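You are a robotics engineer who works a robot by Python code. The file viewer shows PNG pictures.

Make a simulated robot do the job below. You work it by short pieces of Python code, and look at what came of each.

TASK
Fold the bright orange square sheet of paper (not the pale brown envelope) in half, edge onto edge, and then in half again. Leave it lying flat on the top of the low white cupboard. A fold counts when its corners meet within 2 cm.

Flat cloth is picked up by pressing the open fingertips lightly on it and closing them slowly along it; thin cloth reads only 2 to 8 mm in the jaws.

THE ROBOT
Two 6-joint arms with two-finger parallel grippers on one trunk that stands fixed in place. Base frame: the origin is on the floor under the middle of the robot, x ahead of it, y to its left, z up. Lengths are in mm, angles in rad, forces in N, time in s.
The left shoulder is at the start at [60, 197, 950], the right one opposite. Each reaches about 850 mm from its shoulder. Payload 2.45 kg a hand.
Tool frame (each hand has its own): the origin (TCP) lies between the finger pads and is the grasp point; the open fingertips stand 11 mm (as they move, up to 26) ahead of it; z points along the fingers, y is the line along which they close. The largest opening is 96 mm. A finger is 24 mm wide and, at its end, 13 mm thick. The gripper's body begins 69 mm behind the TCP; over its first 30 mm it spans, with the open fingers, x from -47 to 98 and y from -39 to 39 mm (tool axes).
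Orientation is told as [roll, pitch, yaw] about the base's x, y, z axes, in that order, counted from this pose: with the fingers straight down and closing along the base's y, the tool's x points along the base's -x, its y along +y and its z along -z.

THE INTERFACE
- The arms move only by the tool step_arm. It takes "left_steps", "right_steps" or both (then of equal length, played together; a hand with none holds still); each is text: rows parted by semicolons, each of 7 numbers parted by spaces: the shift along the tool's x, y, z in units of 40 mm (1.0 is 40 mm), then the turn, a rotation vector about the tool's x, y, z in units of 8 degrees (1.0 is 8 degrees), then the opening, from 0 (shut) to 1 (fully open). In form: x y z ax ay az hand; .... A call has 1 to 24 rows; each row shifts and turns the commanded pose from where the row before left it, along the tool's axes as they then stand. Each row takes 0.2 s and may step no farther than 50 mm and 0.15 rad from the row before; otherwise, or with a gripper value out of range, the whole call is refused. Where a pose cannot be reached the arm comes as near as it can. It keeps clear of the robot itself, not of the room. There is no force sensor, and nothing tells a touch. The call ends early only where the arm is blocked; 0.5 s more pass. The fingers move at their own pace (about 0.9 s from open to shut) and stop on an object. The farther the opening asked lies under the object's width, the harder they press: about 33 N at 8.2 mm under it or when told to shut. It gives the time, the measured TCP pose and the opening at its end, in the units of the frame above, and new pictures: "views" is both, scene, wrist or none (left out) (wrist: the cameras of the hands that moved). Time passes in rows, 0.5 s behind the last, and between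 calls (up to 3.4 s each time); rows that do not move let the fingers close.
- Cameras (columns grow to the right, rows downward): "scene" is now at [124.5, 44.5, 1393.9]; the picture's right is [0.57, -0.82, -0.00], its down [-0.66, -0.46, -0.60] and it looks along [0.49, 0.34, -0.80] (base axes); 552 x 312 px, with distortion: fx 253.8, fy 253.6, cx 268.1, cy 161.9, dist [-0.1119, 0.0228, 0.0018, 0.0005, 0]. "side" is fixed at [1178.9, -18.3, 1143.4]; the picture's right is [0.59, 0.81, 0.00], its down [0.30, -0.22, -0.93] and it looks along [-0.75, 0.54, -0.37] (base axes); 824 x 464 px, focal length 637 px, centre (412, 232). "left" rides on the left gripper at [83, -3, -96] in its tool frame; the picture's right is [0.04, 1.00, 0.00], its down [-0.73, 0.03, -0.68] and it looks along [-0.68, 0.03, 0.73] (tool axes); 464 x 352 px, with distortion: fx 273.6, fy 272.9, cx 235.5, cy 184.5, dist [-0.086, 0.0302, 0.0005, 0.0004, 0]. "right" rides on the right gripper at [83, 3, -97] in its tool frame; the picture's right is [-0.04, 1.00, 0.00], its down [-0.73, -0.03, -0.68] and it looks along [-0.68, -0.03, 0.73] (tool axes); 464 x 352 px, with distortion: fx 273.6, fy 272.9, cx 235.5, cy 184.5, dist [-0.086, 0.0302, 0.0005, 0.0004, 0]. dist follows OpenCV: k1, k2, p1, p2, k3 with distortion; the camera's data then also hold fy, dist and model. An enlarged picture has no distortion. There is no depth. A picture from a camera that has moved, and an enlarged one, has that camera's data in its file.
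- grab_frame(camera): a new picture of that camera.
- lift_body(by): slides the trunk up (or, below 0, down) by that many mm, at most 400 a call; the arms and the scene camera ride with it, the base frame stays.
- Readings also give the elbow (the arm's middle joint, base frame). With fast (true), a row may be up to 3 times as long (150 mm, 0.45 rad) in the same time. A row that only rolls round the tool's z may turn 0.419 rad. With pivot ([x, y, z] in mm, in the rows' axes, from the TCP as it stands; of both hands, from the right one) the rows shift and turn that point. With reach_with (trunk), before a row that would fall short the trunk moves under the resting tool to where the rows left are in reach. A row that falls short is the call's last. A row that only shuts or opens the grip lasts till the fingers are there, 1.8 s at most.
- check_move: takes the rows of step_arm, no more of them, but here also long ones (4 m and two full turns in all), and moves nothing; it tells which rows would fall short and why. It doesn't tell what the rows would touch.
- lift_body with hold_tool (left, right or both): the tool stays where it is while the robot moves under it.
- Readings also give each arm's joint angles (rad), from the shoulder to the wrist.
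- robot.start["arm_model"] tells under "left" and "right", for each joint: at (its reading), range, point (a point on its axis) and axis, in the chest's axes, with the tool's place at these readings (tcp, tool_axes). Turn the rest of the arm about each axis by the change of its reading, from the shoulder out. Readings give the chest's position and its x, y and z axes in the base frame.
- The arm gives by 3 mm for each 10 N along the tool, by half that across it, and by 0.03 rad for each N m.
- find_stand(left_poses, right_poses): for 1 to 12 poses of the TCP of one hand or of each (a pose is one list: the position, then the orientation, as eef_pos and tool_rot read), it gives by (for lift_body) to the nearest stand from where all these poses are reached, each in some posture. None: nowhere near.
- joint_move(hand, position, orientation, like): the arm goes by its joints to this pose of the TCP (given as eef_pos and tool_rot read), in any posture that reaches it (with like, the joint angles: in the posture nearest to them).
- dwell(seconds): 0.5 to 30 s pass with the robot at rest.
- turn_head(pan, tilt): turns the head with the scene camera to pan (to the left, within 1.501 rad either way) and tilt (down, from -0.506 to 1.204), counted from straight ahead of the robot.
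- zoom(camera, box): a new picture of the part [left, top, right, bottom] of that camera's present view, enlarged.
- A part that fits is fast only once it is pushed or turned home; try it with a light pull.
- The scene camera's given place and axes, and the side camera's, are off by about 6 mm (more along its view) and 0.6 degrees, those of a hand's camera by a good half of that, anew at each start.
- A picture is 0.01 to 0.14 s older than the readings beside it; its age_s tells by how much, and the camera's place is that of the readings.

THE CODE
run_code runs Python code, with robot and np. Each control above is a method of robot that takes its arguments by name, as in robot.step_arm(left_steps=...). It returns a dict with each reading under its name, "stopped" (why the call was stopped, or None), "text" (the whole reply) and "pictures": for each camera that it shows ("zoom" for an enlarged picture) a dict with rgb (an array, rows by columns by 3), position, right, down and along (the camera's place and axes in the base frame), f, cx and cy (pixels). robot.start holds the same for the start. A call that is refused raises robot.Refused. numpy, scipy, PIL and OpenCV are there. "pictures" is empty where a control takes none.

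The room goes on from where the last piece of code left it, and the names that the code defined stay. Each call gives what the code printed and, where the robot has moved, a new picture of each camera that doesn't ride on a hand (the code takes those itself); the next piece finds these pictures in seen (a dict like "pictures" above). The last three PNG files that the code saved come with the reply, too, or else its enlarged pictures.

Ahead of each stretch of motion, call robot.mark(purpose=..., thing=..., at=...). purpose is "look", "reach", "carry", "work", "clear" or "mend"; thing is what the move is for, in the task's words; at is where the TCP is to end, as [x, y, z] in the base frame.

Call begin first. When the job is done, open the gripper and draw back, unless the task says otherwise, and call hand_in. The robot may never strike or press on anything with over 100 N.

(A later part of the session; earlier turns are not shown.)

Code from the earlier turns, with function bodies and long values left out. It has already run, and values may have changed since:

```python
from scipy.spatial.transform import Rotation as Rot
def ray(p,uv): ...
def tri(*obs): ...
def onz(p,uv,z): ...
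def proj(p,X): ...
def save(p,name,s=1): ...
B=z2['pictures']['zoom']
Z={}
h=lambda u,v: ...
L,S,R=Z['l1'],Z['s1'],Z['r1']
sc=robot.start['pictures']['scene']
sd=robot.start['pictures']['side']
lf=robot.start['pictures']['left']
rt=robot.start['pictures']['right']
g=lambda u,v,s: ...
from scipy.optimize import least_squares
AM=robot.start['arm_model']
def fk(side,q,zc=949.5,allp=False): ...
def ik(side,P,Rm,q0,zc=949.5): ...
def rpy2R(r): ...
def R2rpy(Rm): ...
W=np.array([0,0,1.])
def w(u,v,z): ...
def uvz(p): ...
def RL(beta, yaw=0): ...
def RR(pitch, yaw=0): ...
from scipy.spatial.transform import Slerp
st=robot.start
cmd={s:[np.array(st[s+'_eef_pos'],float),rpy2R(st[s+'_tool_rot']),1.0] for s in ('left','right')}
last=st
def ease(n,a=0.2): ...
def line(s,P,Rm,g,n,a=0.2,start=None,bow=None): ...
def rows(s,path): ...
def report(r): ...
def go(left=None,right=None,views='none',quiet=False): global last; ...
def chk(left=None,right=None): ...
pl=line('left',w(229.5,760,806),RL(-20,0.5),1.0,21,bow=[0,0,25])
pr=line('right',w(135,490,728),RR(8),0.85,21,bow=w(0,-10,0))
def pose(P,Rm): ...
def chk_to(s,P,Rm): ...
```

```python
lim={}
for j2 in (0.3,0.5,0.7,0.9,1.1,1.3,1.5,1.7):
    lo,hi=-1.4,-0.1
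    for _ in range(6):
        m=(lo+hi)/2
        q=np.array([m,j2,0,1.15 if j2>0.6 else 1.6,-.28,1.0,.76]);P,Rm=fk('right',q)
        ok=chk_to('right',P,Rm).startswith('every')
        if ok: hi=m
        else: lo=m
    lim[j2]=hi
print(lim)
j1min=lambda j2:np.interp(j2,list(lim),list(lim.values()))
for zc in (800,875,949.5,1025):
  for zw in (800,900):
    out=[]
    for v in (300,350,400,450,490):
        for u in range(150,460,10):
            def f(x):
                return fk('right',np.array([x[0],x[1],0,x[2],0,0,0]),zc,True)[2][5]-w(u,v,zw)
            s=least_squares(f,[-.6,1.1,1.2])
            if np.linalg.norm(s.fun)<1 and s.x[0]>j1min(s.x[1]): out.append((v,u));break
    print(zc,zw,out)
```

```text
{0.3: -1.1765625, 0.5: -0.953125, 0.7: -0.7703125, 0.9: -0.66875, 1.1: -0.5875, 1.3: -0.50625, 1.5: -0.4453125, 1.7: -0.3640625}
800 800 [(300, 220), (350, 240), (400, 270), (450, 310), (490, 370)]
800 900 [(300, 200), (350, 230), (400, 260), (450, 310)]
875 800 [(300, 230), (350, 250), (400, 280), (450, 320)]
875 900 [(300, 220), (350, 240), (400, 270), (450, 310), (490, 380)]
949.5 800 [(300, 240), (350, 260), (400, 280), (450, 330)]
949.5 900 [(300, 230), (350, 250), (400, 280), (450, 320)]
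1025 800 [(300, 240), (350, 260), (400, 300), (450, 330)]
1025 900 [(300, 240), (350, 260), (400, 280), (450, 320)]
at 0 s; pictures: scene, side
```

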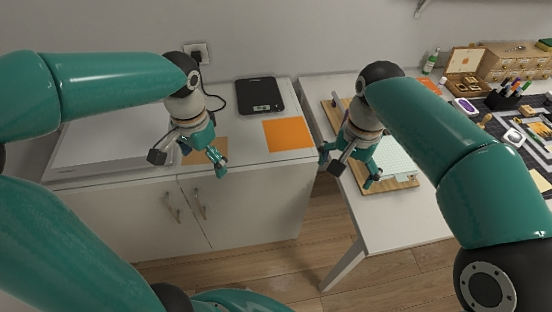

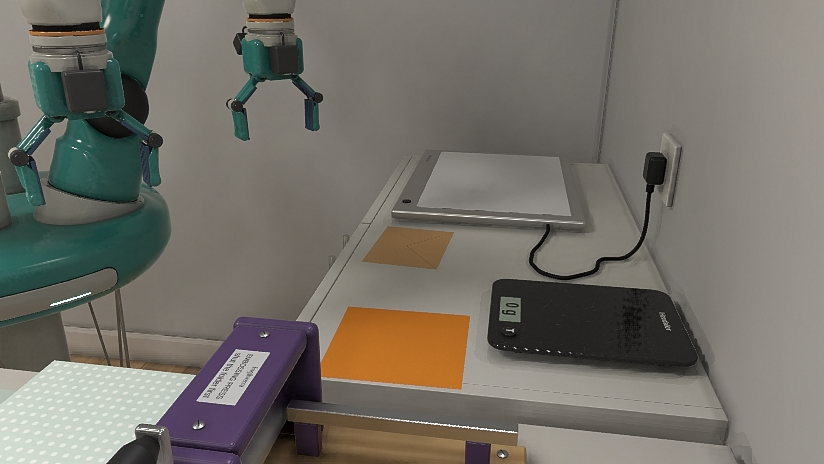

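```python
pl=line('left',w(229.5,753,798),RL(-17,0.3),1.0,21,bow=[0,0,25])
chk(pl)
robot.mark(purpose='reach',thing='orange sheet of paper',at=[float(x) for x in w(229.5,753,766)])
r=go(left=pl,views='wrist')
H1=r['pictures']['left'];save(H1,'h1.png',2)
Z['sd2']=robot.zoom(camera='side',box=[300,190,540,410])['pictures']['zoom'];save(Z['sd2'],'sd2.png',1.5)
Z['sc2']=robot.zoom(camera='scene',box=[230,70,350,170])['pictures']['zoom'];save(Z['sc2'],'sc2.png',2)
```

```text
every row is in reach
left uvz [229.67 751.51 798.6 ] meas-cmd [ 0.17 -1.49  0.6 ] rot err [-0.21 -0.   -0.06] w 95.9 q [0.164, 1.072, 0.0, 0.721, -0.572, 1.091, -2.349]
right uvz [284.61 407.93 945.5 ] meas-cmd [-0.35 -0.07 -0.9 ] rot err [-0.08  0.08 -0.  ] w 96.2 q [-0.674, 0.85, 0.0, 1.148, -0.276, 1.375, 0.759]
t 5.4 stopped None chest [-0.8, -0.7, 949.5]
at 5 s; pictures: scene, side, h1.png, sd2.png, sc2.png
```

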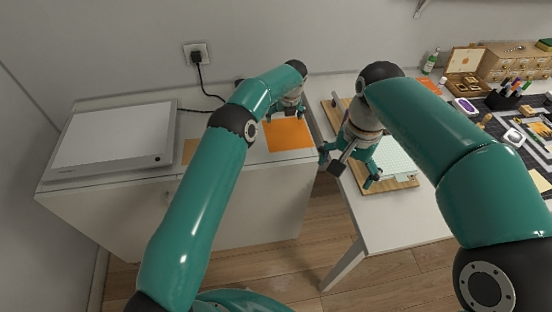

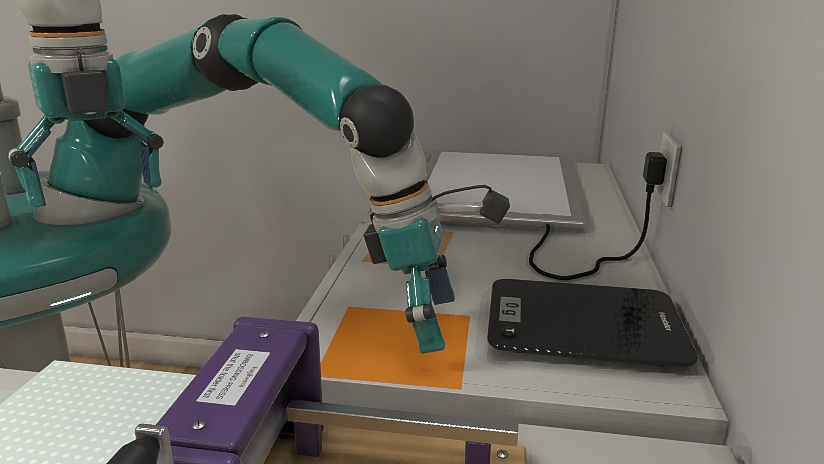

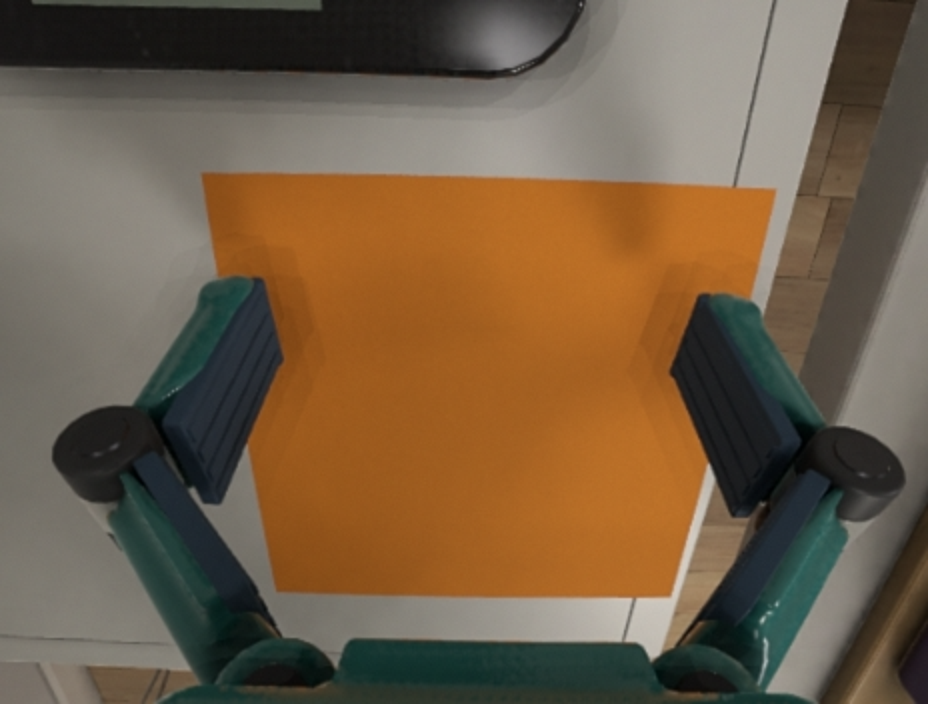

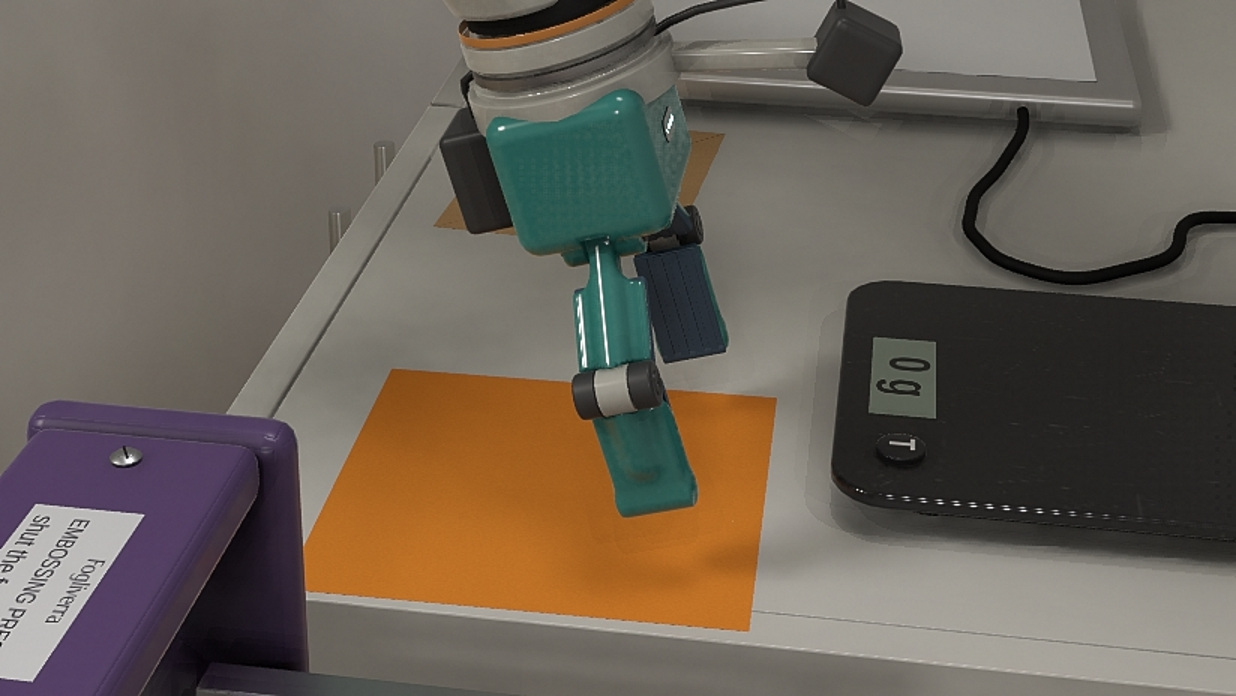

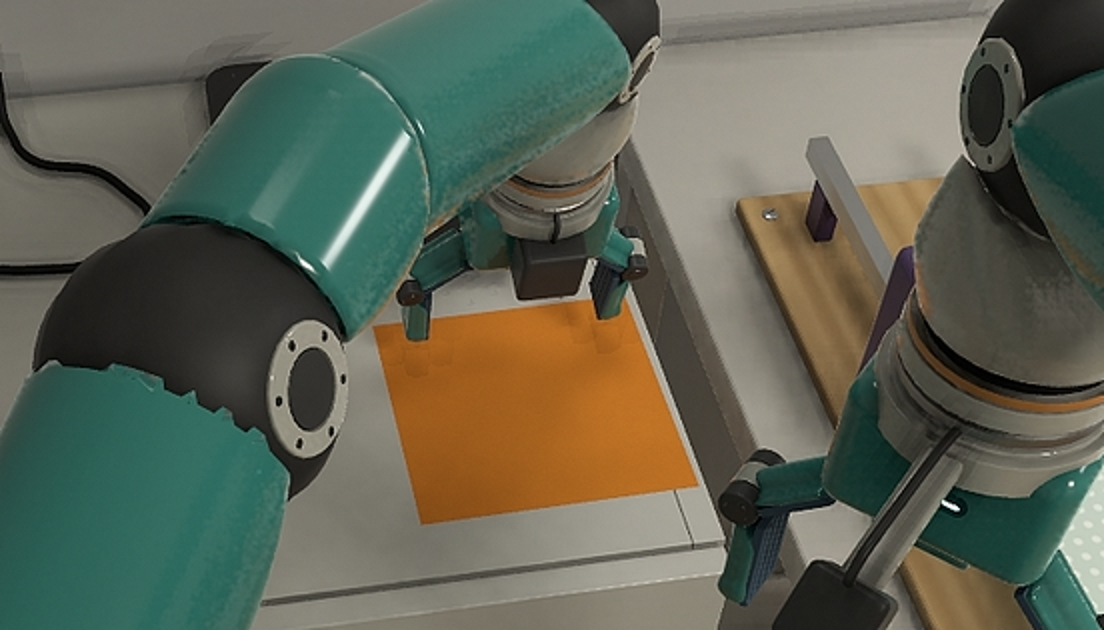

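```python
hl1=(np.array(last['left_eef_pos']),rpy2R(last['left_tool_rot']))
hl0=(np.array(st['left_eef_pos']),rpy2R(st['left_tool_rot']));hr0=(np.array(st['right_eef_pos']),rpy2R(st['right_tool_rot']))
def corr(p,c):
    Rc=np.stack([p['right'],p['down'],p['along']],1);q=dict(p)
    q['position']=p['position']+Rc@c[:3];Rn=Rc@Rot.from_rotvec(np.radians(c[3:])).as_matrix()
    q['right'],q['down'],q['along']=Rn.T;return q
CI={'scene':0,'side':1,'left':2,'right':3}
OB=[]
for k,lst in {'BL':[('scene',S,h(192,170)),('side',B,(615.5,132.5)),('left',L,h(835,358)),('left',H1,h(202,172))],
 'BR':[('scene',S,h(616,118)),('side',B,(590,346.5)),('left',L,h(537,504)),('left',H1,h(776,189))],
 'FL':[('scene',S,h(273,505)),('side',B,(262.5,106)),('left',L,h(522,149)),('right',R,h(836,102)),('left',H1,h(276,591))],
 'FR':[('scene',S,h(741,440)),('left',L,h(224,348)),('left',H1,h(671,597))],
 'cup':[('scene',S,h(783,531)),('left',L,h(129,303)),('right',R,h(172,410))]}.items():
    for c,p,uv in lst: OB.append((c,p,uv,('pt',k)))
OB+=[('left',H1,h(97,437),('kn',hl1,1,-1)),('left',H1,h(860,457),('kn',hl1,1,1)),
 ('scene',Z['sc2'],h(408,293),('kn',hl1,-1,-1)),('scene',Z['sc2'],h(637,268),('kn',hl1,-1,1)),
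 ('side',Z['g2'],g(474,527,1.6),('kn',hl0,-1,-1)),('side',Z['g2'],g(878,484,1.6),('kn',hl0,-1,1)),
 ('side',Z['g1'],g(82,490,1.6),('kn',hr0,-1,-1)),('side',Z['g1'],g(643,417,1.6),('kn',hr0,-1,1)),
 ('right',rt,h(100,470),('kn',hr0,1,-1)),('right',rt,h(870,445),('kn',hr0,1,1)),
 ('scene',Z['g3'],g(590,383,1.6),('kn',hl0,1,-1)),('scene',Z['sc2'],h(737,502),('kn',hr0,1,1)),
 ('left',H1,h(262,280),('tip',hl1,1,-1)),('left',H1,h(282,359),('tip',hl1,-1,-1)),('left',H1,h(700,294),('tip',hl1,1,1)),('left',H1,h(671,373),('tip',hl1,-1,1)),
 ('side',Z['sd2'],g(668,362,1.5),('tip',hl1,-1,-1)),('side',Z['sd2'],g(727,351,1.5),('tip',hl1,1,-1))]
def model(x,d):
    cu,cv_,z,a,yw=x[24:29]
    if d[0]=='pt':
        if d[1]=='cup': return w(x[29],x[30],z)
        sx={'L':-1,'R':1}[d[1][1]];sy={'F':-1,'B':1}[d[1][0]];c_,s_=np.cos(yw),np.sin(yw)
        return w(cu+a/2*(sx*c_-sy*s_),cv_+a/2*(sx*s_+sy*c_),z)
    k=x[31:34] if d[0]=='kn' else x[34:37]
    return d[1][0]+d[1][1]@(k*[d[2],d[3],1])
def res(x):
    o=[]
    for c,p,uv,d in OB:
        q=corr(p,x[6*CI[c]:6*CI[c]+6]);X=model(x,d)
        dist=np.linalg.norm(X-q['position'])
        o+=list((proj(q,X)[0]-uv)/p['f']*dist/(0.6+dist*0.0015))
    for i,(a,b) in enumerate([(5,.5),(5,.5),(2.5,.3),(2.5,.3)]): o+=list(x[6*i:6*i+3]/a)+list(x[6*i+3:6*i+6]/b)
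    o+=list((x[34:37]-[11.5,48,10.5])/[1,.5,1])
    return np.array(o)
x0=np.r_[np.zeros(24),229,706,753,152,0,308,592,15,57,-40,11.5,48,10.5]
s=least_squares(res,x0);X=s.x;sig=np.sqrt(np.diag(np.linalg.inv(s.jac.T@s.jac)))
print(X[:24].reshape(4,6));print(X[24:31],sig[24:31],np.degrees(X[28]));print(X[31:]);print(s.fun[:2*len(OB)].reshape(-1,2).T)
CAL={c:X[6*i:6*i+6] for c,i in CI.items()}
```

```text
[[ 2.83 -1.33  2.98  0.39  0.17 -0.51]
 [-0.53  1.47  3.37  0.43  0.21 -0.3 ]
 [-1.22  0.45  5.38  0.37 -0.43 -0.06]
 [-3.4  -0.58  6.11  0.08  0.11  0.27]]
[233.03 709.34 761.2  152.4    0.01 312.51 597.09] [0.4  0.48 1.2  0.74 0.   1.07 1.15] 0.6878105700509117
[ 12.85  61.76 -38.64  11.82  48.76   9.29]
[[-0.21  0.39  0.63  0.42 -0.14  0.01 -0.33 -0.36 -0.07  0.16  0.17  0.21
   0.61  0.07 -0.71 -0.13 -0.13 -0.64  0.2  -0.09  0.55  0.55 -0.11  0.23
   0.33 -0.5   0.8   0.2  -0.82 -0.03  0.19  0.36  0.49 -0.83 -0.66 -0.92
  -0.45]
 [-0.24 -0.01  0.1   0.31 -0.33 -0.04  0.36 -0.06 -0.45 -0.18 -0.94  0.18
   0.04 -0.53 -0.4  -0.24 -1.07 -0.1  -0.22  0.74  0.51  1.3   0.89 -0.21
  -0.39  0.64  0.38 -0.6   0.52  0.27 -0.06 -0.01  0.15 -0.13 -0.86 -0.11
  -0.24]]
at 5 s; pictures: none, as the robot has not moved
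```

```python
ZT=761.0
r=go(left=line('left',w(232.4,758.5,776.5),RL(-17,0.6),1.0,5,a=.4))
for z in (774,772,770):
    r=go(left=line('left',w(232.4,758.5,z),None,None,1))
    if r['left_eef_pos'][2]-z>1.6: break
H2=robot.grab_frame(camera='left')['pictures']['left'];save(H2,'h2.png',2)
Z['sd3']=robot.zoom(camera='side',box=[360,290,500,400])['pictures']['zoom'];save(Z['sd3'],'sd3.png',1.3)
```

```text
left uvz [233.49 756.89 776.9 ] meas-cmd [ 1.09 -1.61  0.4 ] rot err [-0.27  0.05  0.17] w 95.9 q [0.175, 1.133, 0.0, 0.661, -0.572, 1.087, -2.351]
right uvz [284.68 407.86 945.6 ] meas-cmd [-0.28 -0.14 -0.8 ] rot err [-0.08  0.08 -0.  ] w 96.2 q [-0.674, 0.85, 0.0, 1.148, -0.276, 1.375, 0.759]
t 6.8 stopped None chest [-0.9, -0.8, 949.5]
left uvz [232.64 757.74 773.9 ] meas-cmd [ 0.24 -0.76 -0.1 ] rot err [-0.27  0.05  0.17] w 95.9 q [0.178, 1.14, 0.0, 0.649, -0.571, 1.089, -2.356]
right uvz [284.75 407.93 945.5 ] meas-cmd [-0.21 -0.07 -0.9 ] rot err [-0.08  0.08 -0.  ] w 96.2 q [-0.674, 0.85, 0.0, 1.148, -0.276, 1.375, 0.759]
t 7.3 stopped None chest [-0.8, -0.8, 949.5]
left uvz [232.99 757.81 773.7 ] meas-cmd [ 0.59 -0.69  1.7 ] rot err [-0.21 -0.    0.16] w 95.9 q [0.176, 1.14, 0.0, 0.654, -0.574, 1.086, -2.351]
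right uvz [284.54 407.58 945.7 ] meas-cmd [-0.42 -0.42 -0.7 ] rot err [-0.08  0.08 -0.  ] w 96.2 q [-0.674, 0.85, 0.0, 1.148, -0.276, 1.375, 0.759]
t 7.8 stopped None chest [-1.2, -0.9, 949.6]
at 8 s; pictures: scene, side, h2.png, sd3.png
```

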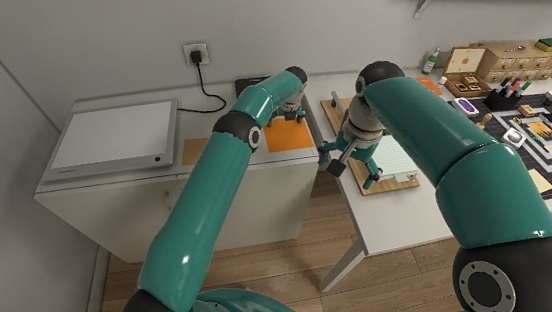

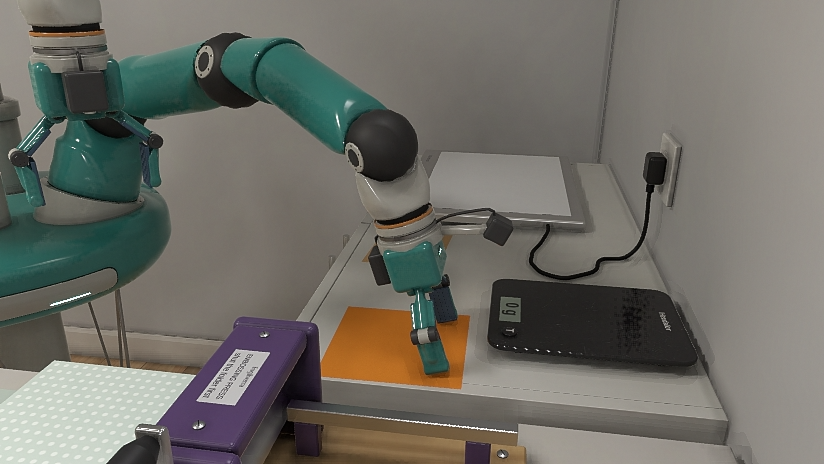

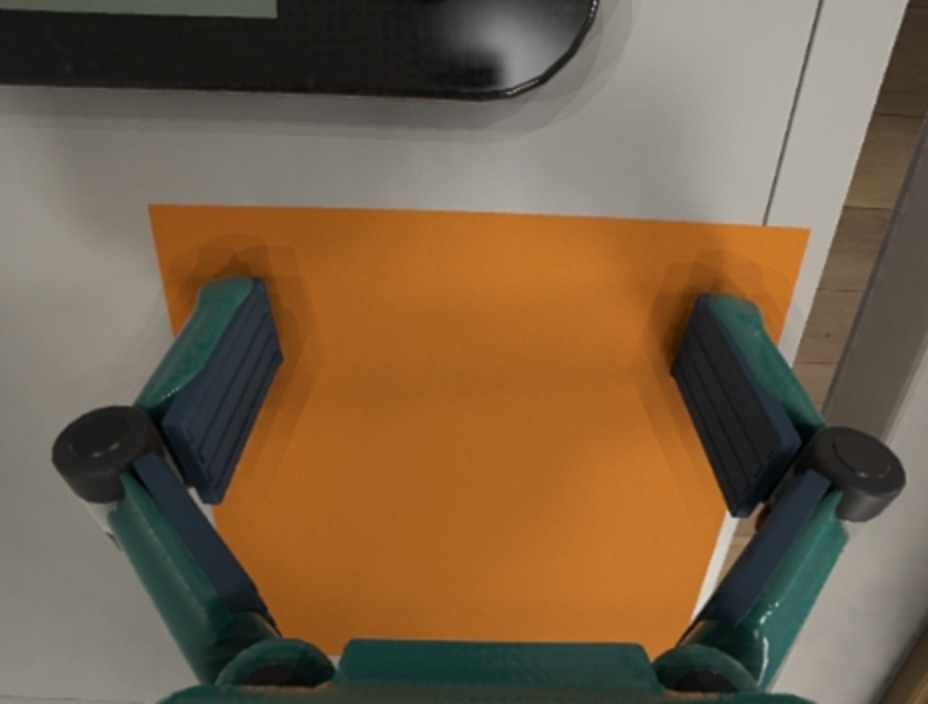

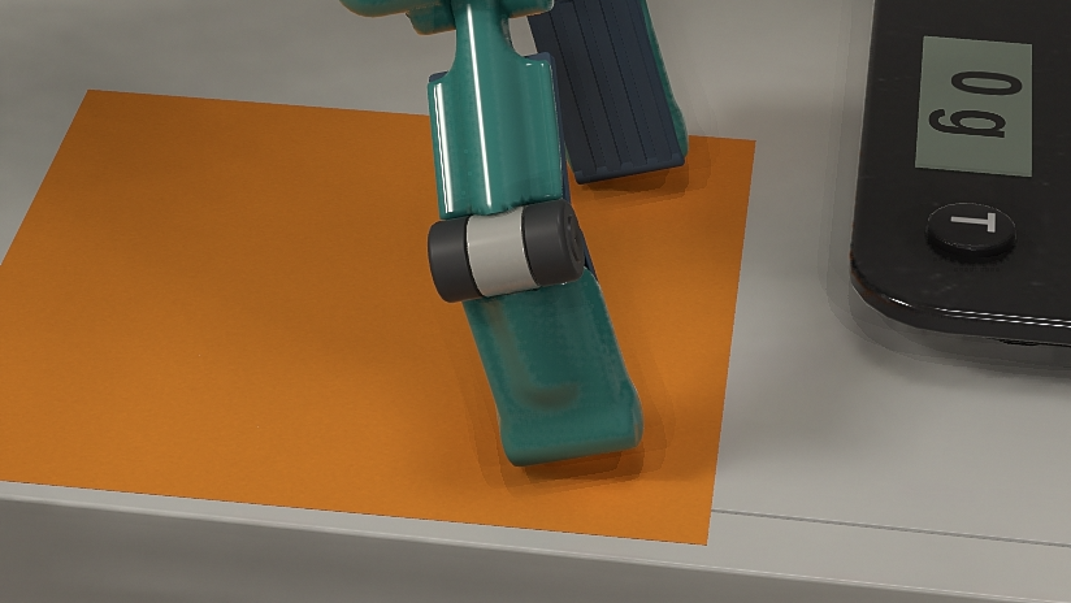

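```python
ZT=760.0
def cc(p,c): return corr(p,CAL[c])
Lc,Sc,Rc_=cc(L,'left'),cc(S,'scene'),cc(R,'right')
print('door corner',tri((Lc,h(82,271)),(Rc_,h(133,363))), uvz(tri((Lc,h(82,271)),(Rc_,h(133,363)))[0]))
for nm,p,uv,z in [('door fr',Lc,h(445,2),759),('door fr',Rc_,h(640,3),759),('door fr',cc(lf,'left'),h(780,86),759),('top fr',Lc,h(553,3),761),('top fr',cc(lf,'left'),h(800,110),761),('top fr',Sc,h(0,618),761),('top fr',Sc,h(783,531),761),
   ('scale',cc(H1,'left'),h(100,70),772),('scale',cc(H1,'left'),h(500,77),772)]:
    print(nm,uvz(onz(p,uv,z)))
sdc=cc(sd,'side');scc=cc(sc,'scene');rtc=cc(rt,'right')
print('env',[uvz(onz(sdc,uv,761)) for uv in [(453,232),(437,269),(363,262)]])
t1=tri((scc,g(919,640,2.5)),(rtc,g(145,8,2)));print('table',uvz(t1[0]),t1[1],uvz(onz(scc,g(748,190,2.5),t1[0][2])),uvz(onz(rtc,g(690,425,2),t1[0][2])))
t1=tri((scc,g(908,487,2.5)),(rtc,g(376,279,2)));print('board',uvz(t1[0]),t1[1])
t1=tri((sdc,(318,325)),(rtc,g(640,597,2)));print('press top',uvz(t1[0]),t1[1])
def de(psi):
    a=np.radians(psi);return w(-np.sin(a),np.cos(a),0),w(np.cos(a),np.sin(a),0)
def tipz(wd):  # fingertips ahead of the TCP
    Lk=47.;return 26-(Lk-np.sqrt(Lk**2-((wd/2)*34.4/48)**2)) if wd<96 else 11
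for psi,cu,cv_ in [(30,205,606),(30,215,608),(25,205,608),(25,195,608),(35,215,606)]:
    d,e=de(psi);c=w(cu,cv_,ZT);print('psi',psi,cu,cv_,'front edge mid',uvz(c-76*d),'crease left',uvz(c-76*e))
    for b in (25,30,35):
        Rm=RL(b,psi);P=c+65*d-Rm@[11.5,0,10.5];q,er=ik('left',P,Rm,[.3,1.1,0,.6,0,1.5,-2.1]);print('   L',b,q,round(er,1))
    for sd_,z,p,yw in [(-68,742,12,psi),(20,810,12,psi),(40,775,10,psi),(40,775,10,psi+5),(40,775,20,psi)]:
        Rm=RR(p,yw);P=c+sd_*d+W*(z-ZT)-Rm[:,2]*25;q,er=ik('right',P,Rm,[-.5,1.3,0,1.2,-.8,-.9,.5]);print('   R',sd_,p,yw,q,round(er,1),'margin',round(q[0]-j1min(q[1]),3),'wrist',uvz(P-222*Rm[:,2]).round())
```

```text
door corner (array([628.97, 188.7 , 758.81]), [0.3, 0.3]) [311.31 578.18 758.81]
door fr [133.79 579.28 759.  ]
door fr [178.19 577.22 759.  ]
door fr [-132.04  580.54  759.  ]
top fr [111.13 598.15 761.  ]
top fr [-134.58  596.7   761.  ]
top fr [ 68.75 601.54 761.  ]
top fr [312.13 594.85 761.  ]
scale [139.98 808.43 772.  ]
scale [232.17 808.8  772.  ]
env [array([-117.87,  735.85,  761.  ]), array([ 28.41, 727.61, 761.  ]), array([ 22.84, 619.02, 761.  ])]
table [354.21 267.74 743.71] [4.2, 4.2] [ 367.8  1062.67  743.71] [350.07 711.34 743.71]
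board [399.37 434.25 759.05] [0.1, 0.1]
press top [409.18 674.14 880.02] [0.9, 0.9]
psi 30 205 606 front edge mid [243.   540.18 760.  ] crease left [139.18 568.   760.  ]
   L 25 [ 0.36  1.04  0.    0.77  0.03  1.45 -2.18] 0.0
   L 30 [ 0.39  1.12  0.    0.61  0.1   1.59 -2.21] 0.0
   L 35 [ 0.42  1.28  0.    0.3   0.16  1.8  -2.2 ] 0.0
   R -68 12 30 [-0.26  1.31  0.    1.54 -1.19 -0.89  0.22] 0.0 margin 0.24 wrist [360. 338. 793.]
   R 20 12 30 [-0.45  1.31  0.    1.31 -1.2  -0.73  0.48] 0.0 margin 0.055 wrist [316. 414. 861.]
   R 40 10 30 [-0.45  1.45  0.    1.16 -1.18 -0.76  0.47] 0.0 margin 0.012 wrist [307. 430. 818.]
   R 40 10 35 [-0.42  1.49  0.    1.04 -1.39 -0.8   0.64] 0.0 margin 0.025 wrist [325. 441. 818.]
   R 40 20 30 [-0.49  1.38  0.    1.16 -1.38 -0.58  0.68] 0.0 margin -0.006 wrist [301. 440. 859.]
psi 30 215 608 front edge mid [253.   542.18 760.  ] crease left [149.18 570.   760.  ]
   L 25 [ 0.35  1.08  0.    0.7   0.03  1.49 -2.17] 0.0
   L 30 [ 0.38  1.18  0.    0.51  0.1   1.64 -2.19] 0.0
   L 35 [ 0.41  1.31  0.    0.23  0.17  1.82 -2.19] 3.4
   R -68 12 30 [-0.25  1.31  0.    1.51 -1.23 -0.89  0.25] 0.0 margin 0.255 wrist [370. 340. 793.]
   R 20 12 30 [-0.43  1.31  0.    1.28 -1.24 -0.73  0.51] 0.0 margin 0.069 wrist [326. 416. 861.]
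   R 40 10 30 [-0.43  1.46  0.    1.13 -1.22 -0.76  0.5 ] 0.0 margin 0.026 wrist [317. 432. 818.]
   R 40 10 35 [-0.41  1.5   0.    1.01 -1.43 -0.81  0.68] 0.0 margin 0.038 wrist [335. 443. 818.]
   R 40 20 30 [-0.47  1.39  0.    1.13 -1.43 -0.58  0.72] 0.0 margin 0.008 wrist [311. 442. 859.]
psi 25 205 608 front edge mid [237.12 539.12 760.  ] crease left [136.12 575.88 760.  ]
   L 25 [ 0.35  1.13  0.    0.6   0.01  1.57 -2.25] 0.0
   L 30 [ 0.38  1.3   0.    0.23  0.07  1.82 -2.26] 1.1
   L 35 [ 0.4   1.31  0.    0.23  0.14  1.84 -2.26] 9.6
   R -68 12 25 [-0.3   1.3   0.    1.63 -0.99 -0.9   0.08] 0.0 margin 0.21 wrist [336. 327. 793.]
   R 20 12 25 [-0.48  1.29  0.    1.37 -1.   -0.71  0.33] 0.0 margin 0.033 wrist [299. 407. 861.]
   R 40 10 25 [-0.47  1.43  0.    1.22 -1.   -0.74  0.33] 0.0 margin -0.008 wrist [291. 424. 818.]
   R 40 10 30 [-0.44  1.46  0.    1.13 -1.21 -0.76  0.49] 0.0 margin 0.012 wrist [310. 434. 818.]
   R 40 20 25 [-0.51  1.36  0.    1.22 -1.16 -0.53  0.52] 0.0 margin -0.025 wrist [286. 434. 859.]
psi 25 195 608 front edge mid [227.12 539.12 760.  ] crease left [126.12 575.88 760.  ]
   L 25 [ 0.37  1.09  0.    0.66  0.01  1.54 -2.26] 0.0
   L 30 [ 0.39  1.23  0.    0.39  0.07  1.74 -2.28] 0.0
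   L 35 [ 0.42  1.31  0.    0.23  0.13  1.86 -2.28] 7.2
   R -68 12 25 [-0.32  1.3   0.    1.64 -0.96 -0.91  0.06] 0.0 margin 0.189 wrist [326. 327. 793.]
   R 20 12 25 [-0.49  1.29  0.    1.38 -0.97 -0.71  0.31] 0.0 margin 0.014 wrist [289. 407. 861.]
   R 40 10 25 [-0.49  1.43  0.    1.24 -0.96 -0.74  0.31] 0.0 margin -0.026 wrist [281. 424. 818.]
   R 40 10 30 [-0.46  1.46  0.    1.14 -1.17 -0.76  0.47] 0.0 margin -0.005 wrist [300. 434. 818.]
   R 40 20 25 [-0.53  1.37  0.    1.23 -1.11 -0.53  0.49] 0.0 margin -0.043 wrist [276. 434. 859.]
psi 35 215 606 front edge mid [258.59 543.74 760.  ] crease left [152.74 562.41 760.  ]
   L 25 [ 0.36  1.01  0.    0.85  0.05  1.38 -2.11] 0.0
   L 30 [ 0.39  1.07  0.    0.74  0.12  1.48 -2.14] 0.0
   L 35 [ 0.42  1.14  0.    0.59  0.19  1.61 -2.16] 0.0
   R -68 12 35 [-0.22  1.34  0.    1.4  -1.43 -0.9   0.41] 0.0 margin 0.273 wrist [393. 352. 793.]
   R 20 12 35 [-0.41  1.34  0.    1.19 -1.43 -0.78  0.66] 0.0 margin 0.084 wrist [342. 424. 861.]
   R 40 10 35 [-0.41  1.48  0.    1.04 -1.4  -0.81  0.64] 0.0 margin 0.039 wrist [332. 440. 818.]
   R 40 10 40 [-0.39  1.54  0.    0.9  -1.59 -0.87  0.81] 0.0 margin 0.039 wrist [348. 452. 818.]
   R 40 20 35 [-0.45  1.42  0.    1.05 -1.62 -0.65  0.87] 0.0 margin 0.02 wrist [325. 449. 859.]
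at 8 s; pictures: none, as the robot has not moved
```

```python
ZT=760.4
def pinpose(c,psi,beta,s_front,press,tz=11.0):
    # s_front: place along d (from the sheet's centre) of the fingertip's front edge when it lies flat
    d,e=de(psi);Rm=RL(beta,psi);b=np.radians(beta);r=2.5
    if beta<0: k=np.array([-9.5,0,tz-r]);s_=s_front+r*b
    else: k=np.array([9.5,0,tz-r]);s_=s_front+19+r*b
    return np.array([c[0],c[1],ZT+r-press])+s_*d-Rm@k,Rm
c0=w(232.4,709.3+0.7,ZT);c1=w(210,610,ZT)
P,Rm=pinpose(c0,0.6,-17,42.6,1.8);print(uvz(P),uvz(cmd['left'][0]))
def dragpose(t):
    P,Rm=pinpose(c0+(c1-c0)*t,0.6+29.4*t,-17+47*t**1.2,42.6,2.2);return [P,Rm,1.0]
q=last['left_joint angles']
for t in np.linspace(0,1,6):
    P,Rm,_=dragpose(t);q,er=ik('left',P,Rm,q);print(uvz(P),q,round(er,1))
robot.mark(purpose='work',thing='orange sheet of paper: slide it over the front edge',at=[float(x) for x in dragpose(1)[0]])
r=go(left=[dragpose(.3*t) for t in ease(7,.3)],views='wrist')
H3=r['pictures']['left'];save(H3,'h3.png',2)
```

```text
[231.89 758.46 772.01] [232.4 758.5 772. ]
[231.89 758.46 771.61] [ 0.18  1.15  0.    0.65 -0.58  1.07 -2.35] 0.0
[222.28 739.68 770.75] [ 0.19  1.16  0.    0.6  -0.49  1.2  -2.32] 0.0
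[212.34 720.64 769.42] [ 0.22  1.2   0.    0.48 -0.36  1.38 -2.31] 0.0
[202.11 701.12 770.51] [ 0.26  1.26  0.    0.34 -0.23  1.56 -2.29] 0.0
[191.51 681.3  771.83] [ 0.32  1.24  0.    0.35 -0.07  1.65 -2.24] 0.0
[180.53 661.04 772.81] [ 0.39  1.17  0.    0.53  0.1   1.63 -2.2 ] 0.0
left uvz [216.66 729.59 772.2 ] meas-cmd [-0.69 -0.64  2.07] rot err [ 0.17 -0.09  0.15] w 95.9 q [0.202, 1.152, 0.0, 0.585, -0.431, 1.274, -2.302]
right uvz [284.54 407.72 945.7 ] meas-cmd [-0.42 -0.28 -0.7 ] rot err [-0.08  0.08 -0.  ] w 96.2 q [-0.674, 0.85, 0.0, 1.148, -0.276, 1.375, 0.759]
t 9.5 stopped None chest [-1.1, -0.8, 949.5]
at 10 s; pictures: scene, side, h3.png
```

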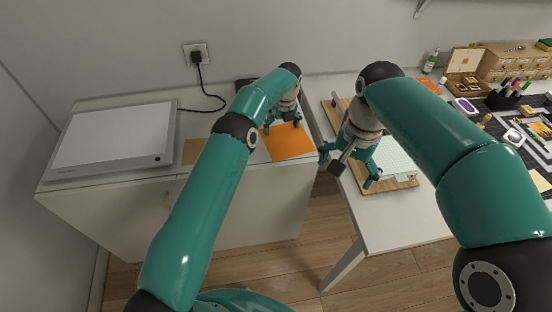

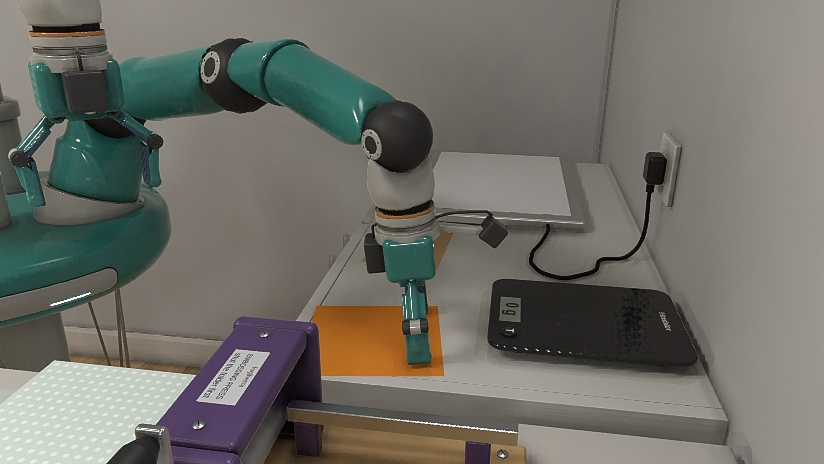

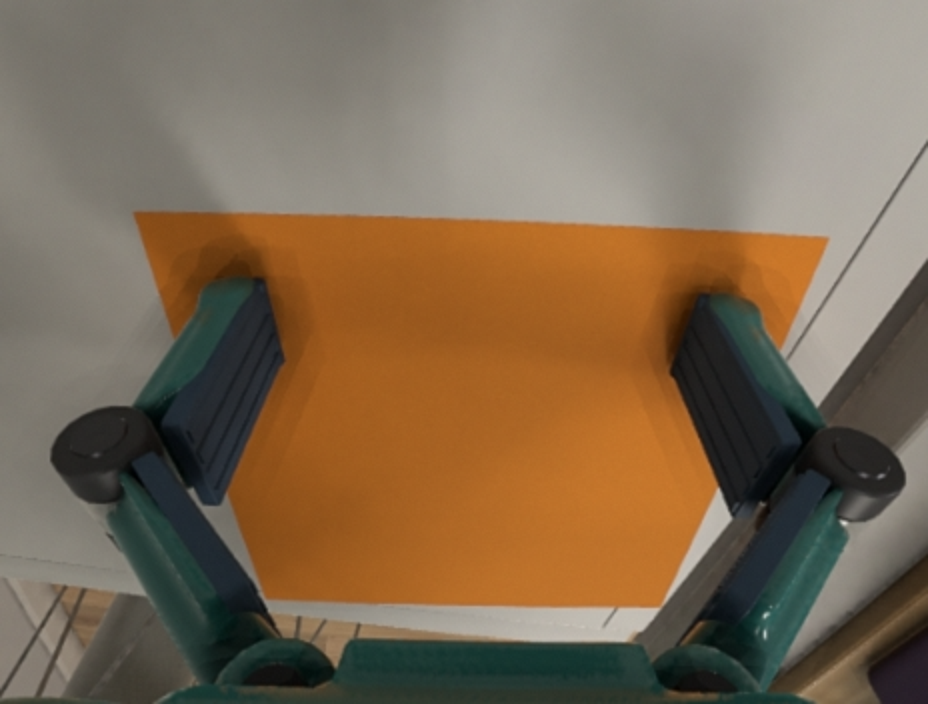

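```python
def dragpose2(t):
    P,Rm=pinpose(c0+(c1-c0)*t,0.6+29.4*t,-5.9+35.9*((t-.3)/.7)**1.35,42.6,2.2);return [P,Rm,1.0]
pl=[dragpose2(.3+.7*t) for t in ease(13,.25)]
r=go(left=pl,views='wrist')
H4=r['pictures']['left'];save(H4,'h4.png',2)
def zm(cam,box,name=None,s=1.5):
    p=robot.zoom(camera=cam,box=box)['pictures']['zoom']
    if name: save(p,name+'.png',s)
    return cc(p,cam)
a_=zm('side',[220,230,440,390],'a');b_=zm('scene',[235,95,345,190],'b',2)
```

```text
left uvz [179.82 661.07 775.6 ] meas-cmd [-0.72  0.04  2.79] rot err [ 0.1   0.   -0.05] w 95.9 q [0.384, 1.145, 0.0, 0.557, 0.096, 1.616, -2.199]
right uvz [283.2  407.51 946.3 ] meas-cmd [-1.77 -0.49 -0.1 ] rot err [0. 0. 0.] w 96.2 q [-0.674, 0.848, 0.0, 1.15, -0.276, 1.375, 0.759]
t 12.4 stopped None chest [-1.2, -0.9, 949.5]
at 13 s; pictures: scene, side, h4.png, a.png, b.png
```

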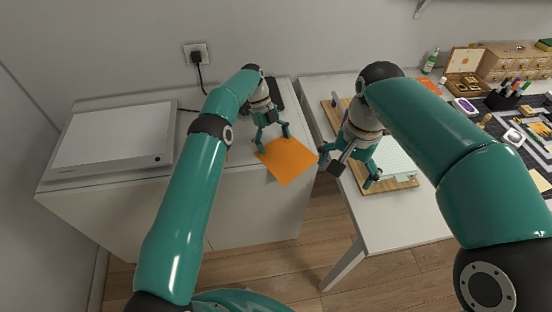

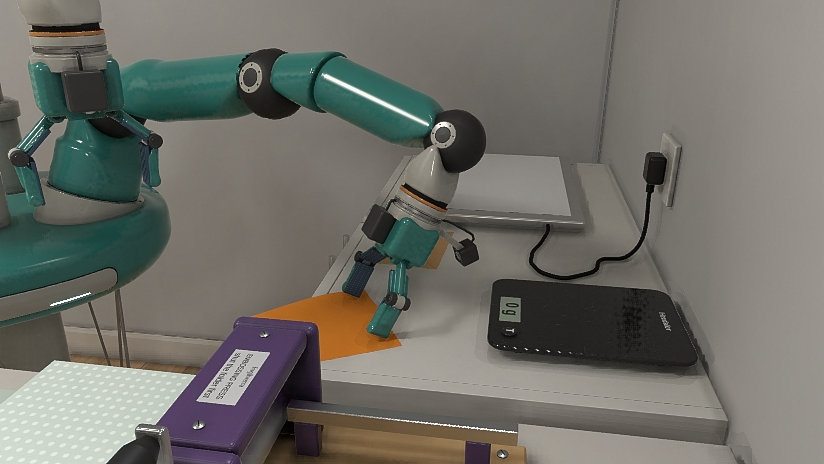

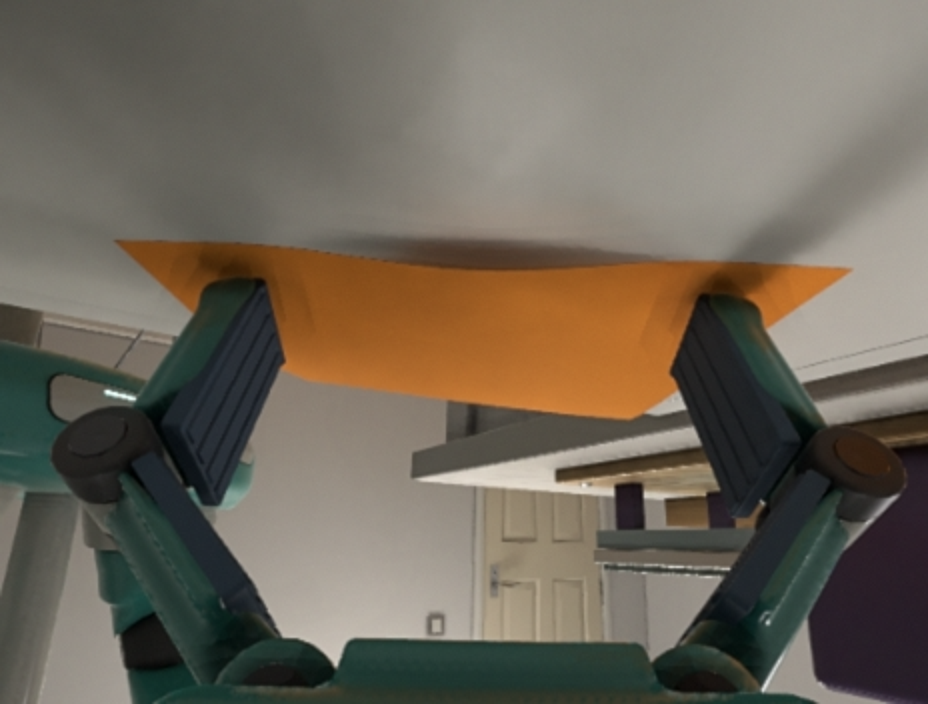

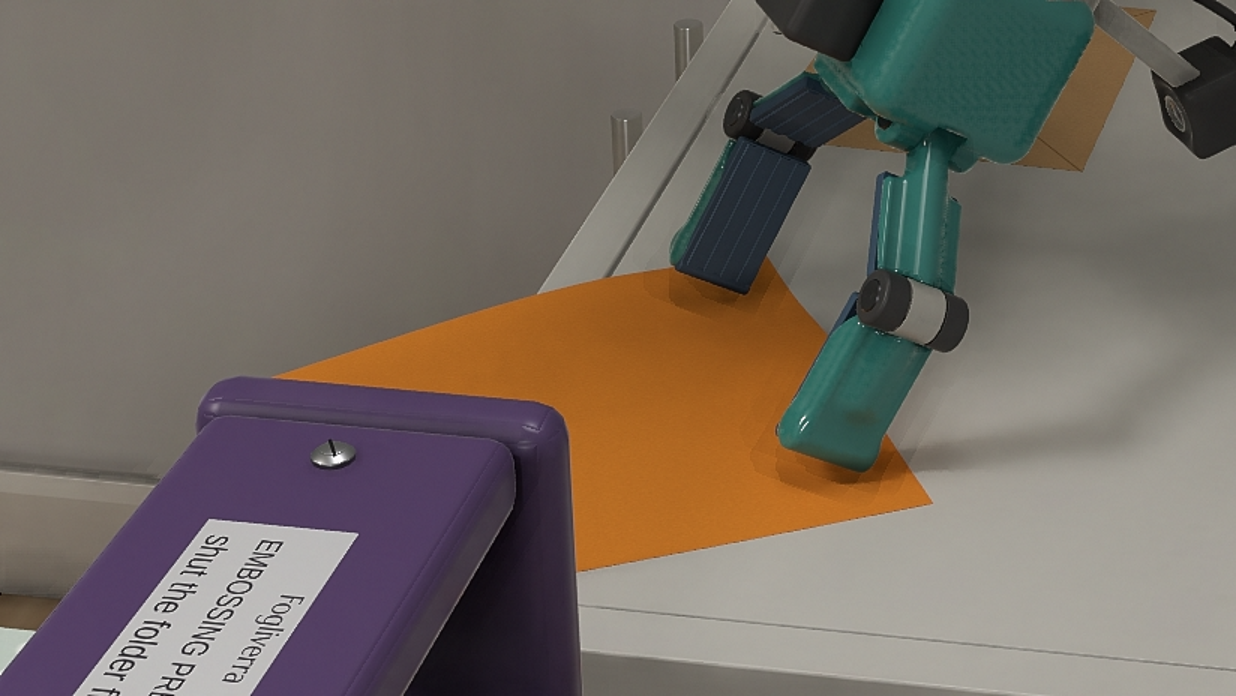

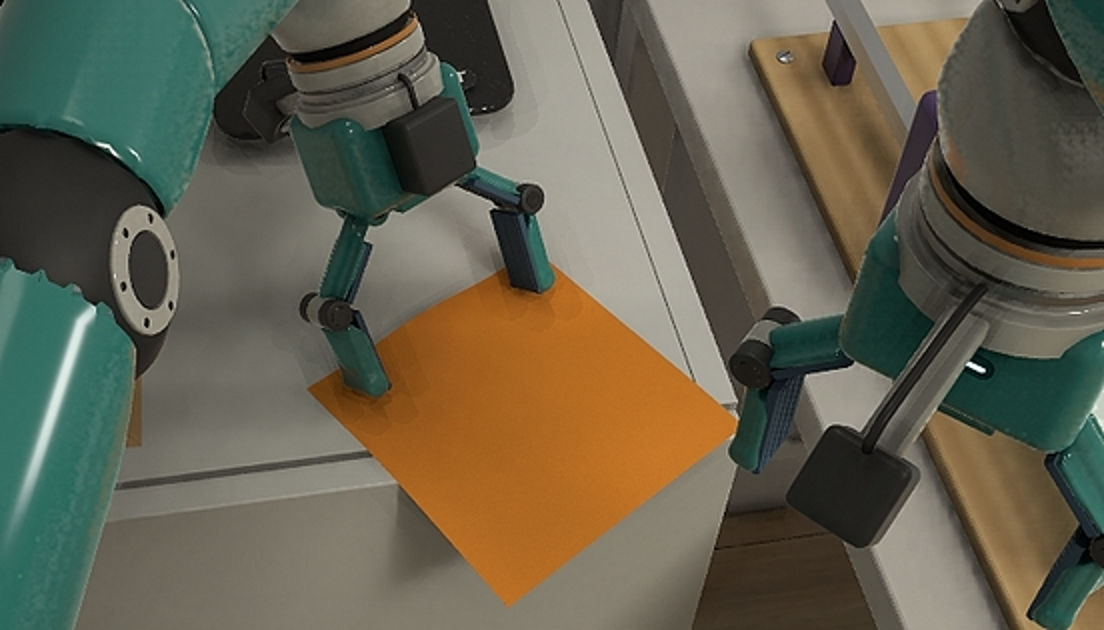

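```python
H4c=cc(H4,'left')
cF=w(210,610,ZT);dF,eF=de(30)
def loc(p): 
    p=np.asarray(p)-cF;return np.array([p@eF,p@dF,p[2]]).round(1)
BL=tri((b_,h(308,388)),(H4c,h(115,240)));BR=tri((a_,g(932,503,1.5)),(H4c,h(853,268)))
print('BL',loc(BL[0]),BL[1],'BR',loc(BR[0]),BR[1])
FR=tri((b_,h(740,429)),(H4c,h(632,419)));print('FR',loc(FR[0]),FR[1])
for z in (760,750,740,730): p=onz(b_,h(509,607),z);print('FL',loc(p),np.linalg.norm(p-BL[0]).round(1),proj(H4c,p)*2)
rr=robot.grab_frame(camera='right')['pictures']['right'];save(rr,'r.png',2)
```

```text
BL [-75.8  77.4   0.7] [0.1, 0.1] BR [77.5 76.2  1.5] [0.6, 0.6]
FR [ 74.7 -74.8  -1.2] [2.6, 2.6]
FL [-83.6 -79.7  -0.4] 157.3 [[292.38 410.74]]
FL [-79.  -75.5 -10.4] 153.3 [[301.9  388.39]]
FL [-74.4 -71.3 -20.4] 150.1 [[311.56 365.83]]
FL [-69.8 -67.  -30.4] 147.8 [[321.35 343.07]]
at 13 s; pictures: r.png
```

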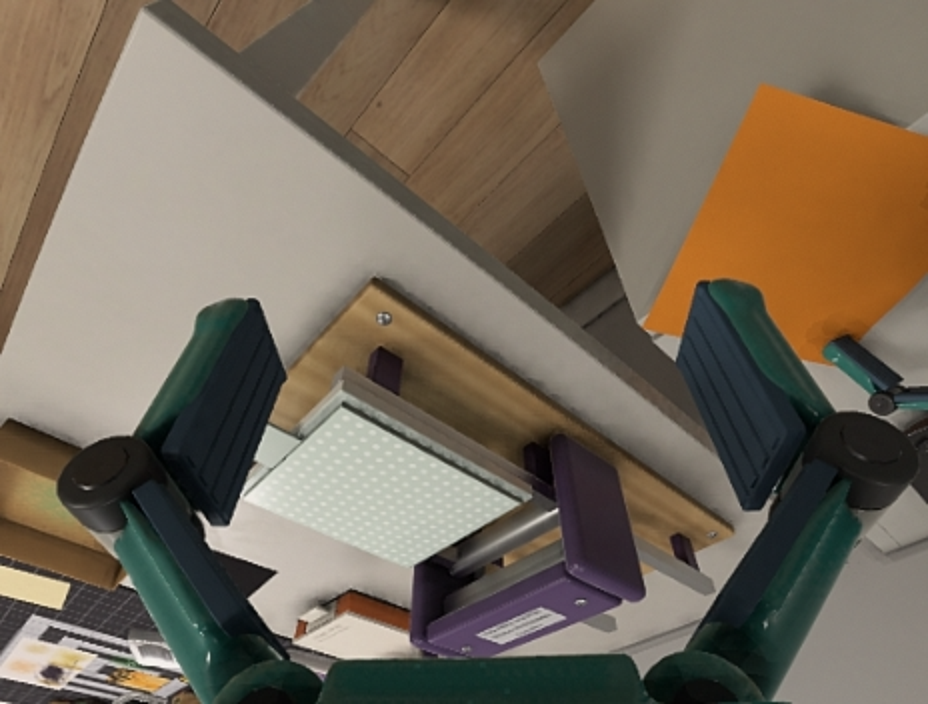

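```python
WR=30.;gR=WR/96;TZ=24.5
def push(e_,d_,z,pitch,yaw,g=None):
    # pose of the right hand with the middle of its fingertips at (e_, d_) of the sheet's frame, z above the top
    Rm=RR(pitch,yaw);P=cF+e_*eF+d_*dF+z*W-Rm[:,2]*TZ
    return [P,Rm,gR if g is None else g]
goal=push(-2,-66,-28,20,24)
wp=[goal[0]+w(0,-34,0),goal[1],gR]
q0=np.array(last['right_joint angles']);qw,er=ik('right',wp[0],wp[1],[-.3,1.3,0,1.5,-1.1,-.8,.2]);qg,_=ik('right',goal[0],goal[1],qw);print(qw,qg,er)
off=cmd['right'][0]-fk('right',q0)[0]
n=22;pr=[]
for t in ease(n,.2):
    a=min(1,t/0.9);a=a if a<.8 else 1-(1-a)*1.0
    b=np.clip((t-.8)/.2,0,1)
    q=q0+(qw-q0)*a+(qg-qw)*b**1.5
    P,Rm=fk('right',q);P=P+off*(1-a)
    pr.append([P,Rm,1+(gR-1)*min(1,t*2)])
    print(uvz(P+Rm[:,2]*TZ).round(),'cam',uvz(P+Rm@[83,0,-97]).round(),'wr',uvz(P-222*Rm[:,2]).round(),q,round(q[0]-j1min(q[1]),2))
chk(right=pr)
```

```text
[-0.3   1.2   0.    1.75 -0.96 -0.78  0.03] [-0.33  1.26  0.    1.61 -1.01 -0.72  0.14] 2.1802149264568967e-13
[287. 410. 919.] cam [ 228.  350. 1040.] wr [ 286.  408. 1166.] [-0.67  0.85  0.    1.15 -0.28  1.36  0.75] 0.02
[292. 417. 911.] cam [ 233.  353. 1029.] wr [ 288.  409. 1157.] [-0.66  0.86  0.    1.17 -0.3   1.31  0.74] 0.03
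[300. 429. 897.] cam [ 241.  358. 1012.] wr [ 292.  411. 1143.] [-0.65  0.87  0.    1.19 -0.32  1.24  0.71] 0.03
[311. 444. 879.] cam [252. 365. 988.] wr [ 297.  412. 1123.] [-0.63  0.89  0.    1.22 -0.35  1.13  0.68] 0.04
[324. 462. 858.] cam [266. 372. 959.] wr [ 303.  412. 1098.] [-0.61  0.91  0.    1.26 -0.4   0.99  0.63] 0.06
[333. 478. 838.] cam [279. 378. 930.] wr [ 309.  411. 1074.] [-0.58  0.93  0.    1.3  -0.44  0.86  0.58] 0.07
[341. 493. 819.] cam [291. 383. 903.] wr [ 315.  409. 1049.] [-0.56  0.96  0.    1.33 -0.48  0.72  0.54] 0.09
[345. 506. 802.] cam [302. 387. 877.] wr [ 320.  405. 1025.] [-0.54  0.98  0.    1.37 -0.53  0.58  0.49] 0.1
[347. 518. 786.] cam [312. 391. 852.] wr [ 324.  400. 1001.] [-0.51  1.    0.    1.41 -0.57  0.45  0.45] 0.12
[345. 528. 772.] cam [319. 394. 828.] wr [328. 394. 978.] [-0.49  1.02  0.    1.45 -0.61  0.31  0.4 ] 0.13
[340. 535. 759.] cam [325. 396. 806.] wr [331. 386. 955.] [-0.46  1.05  0.    1.49 -0.66  0.18  0.36] 0.15
[331. 540. 748.] cam [328. 398. 785.] wr [334. 378. 933.] [-0.44  1.07  0.    1.52 -0.7   0.04  0.31] 0.16
[321. 543. 739.] cam [329. 399. 765.] wr [336. 368. 912.] [-0.42  1.09  0.    1.56 -0.74 -0.1   0.27] 0.18
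[307. 544. 732.] cam [327. 399. 747.] wr [337. 357. 891.] [-0.39  1.11  0.    1.6  -0.78 -0.23  0.22] 0.19
[292. 541. 728.] cam [323. 398. 731.] wr [338. 346. 871.] [-0.37  1.14  0.    1.64 -0.83 -0.37  0.17] 0.2
[276. 536. 727.] cam [317. 395. 717.] wr [338. 334. 852.] [-0.34  1.16  0.    1.68 -0.87 -0.5   0.13] 0.22
[259. 532. 728.] cam [309. 395. 706.] wr [337. 324. 835.] [-0.32  1.19  0.    1.7  -0.92 -0.64  0.09] 0.23
[242. 530. 732.] cam [300. 400. 696.] wr [336. 319. 817.] [-0.31  1.22  0.    1.7  -0.97 -0.76  0.07] 0.23
[241. 538. 732.] cam [299. 408. 696.] wr [336. 327. 816.] [-0.32  1.24  0.    1.66 -0.99 -0.75  0.1 ] 0.22
[241. 546. 732.] cam [299. 415. 696.] wr [336. 334. 817.] [-0.32  1.25  0.    1.63 -1.   -0.74  0.12] 0.2
[241. 550. 732.] cam [299. 420. 696.] wr [336. 339. 817.] [-0.33  1.26  0.    1.61 -1.   -0.73  0.14] 0.2
[241. 552. 732.] cam [299. 422. 696.] wr [335. 340. 817.] [-0.33  1.26  0.    1.61 -1.01 -0.72  0.14] 0.19
every row is in reach
at 13 s; pictures: scene, side
```

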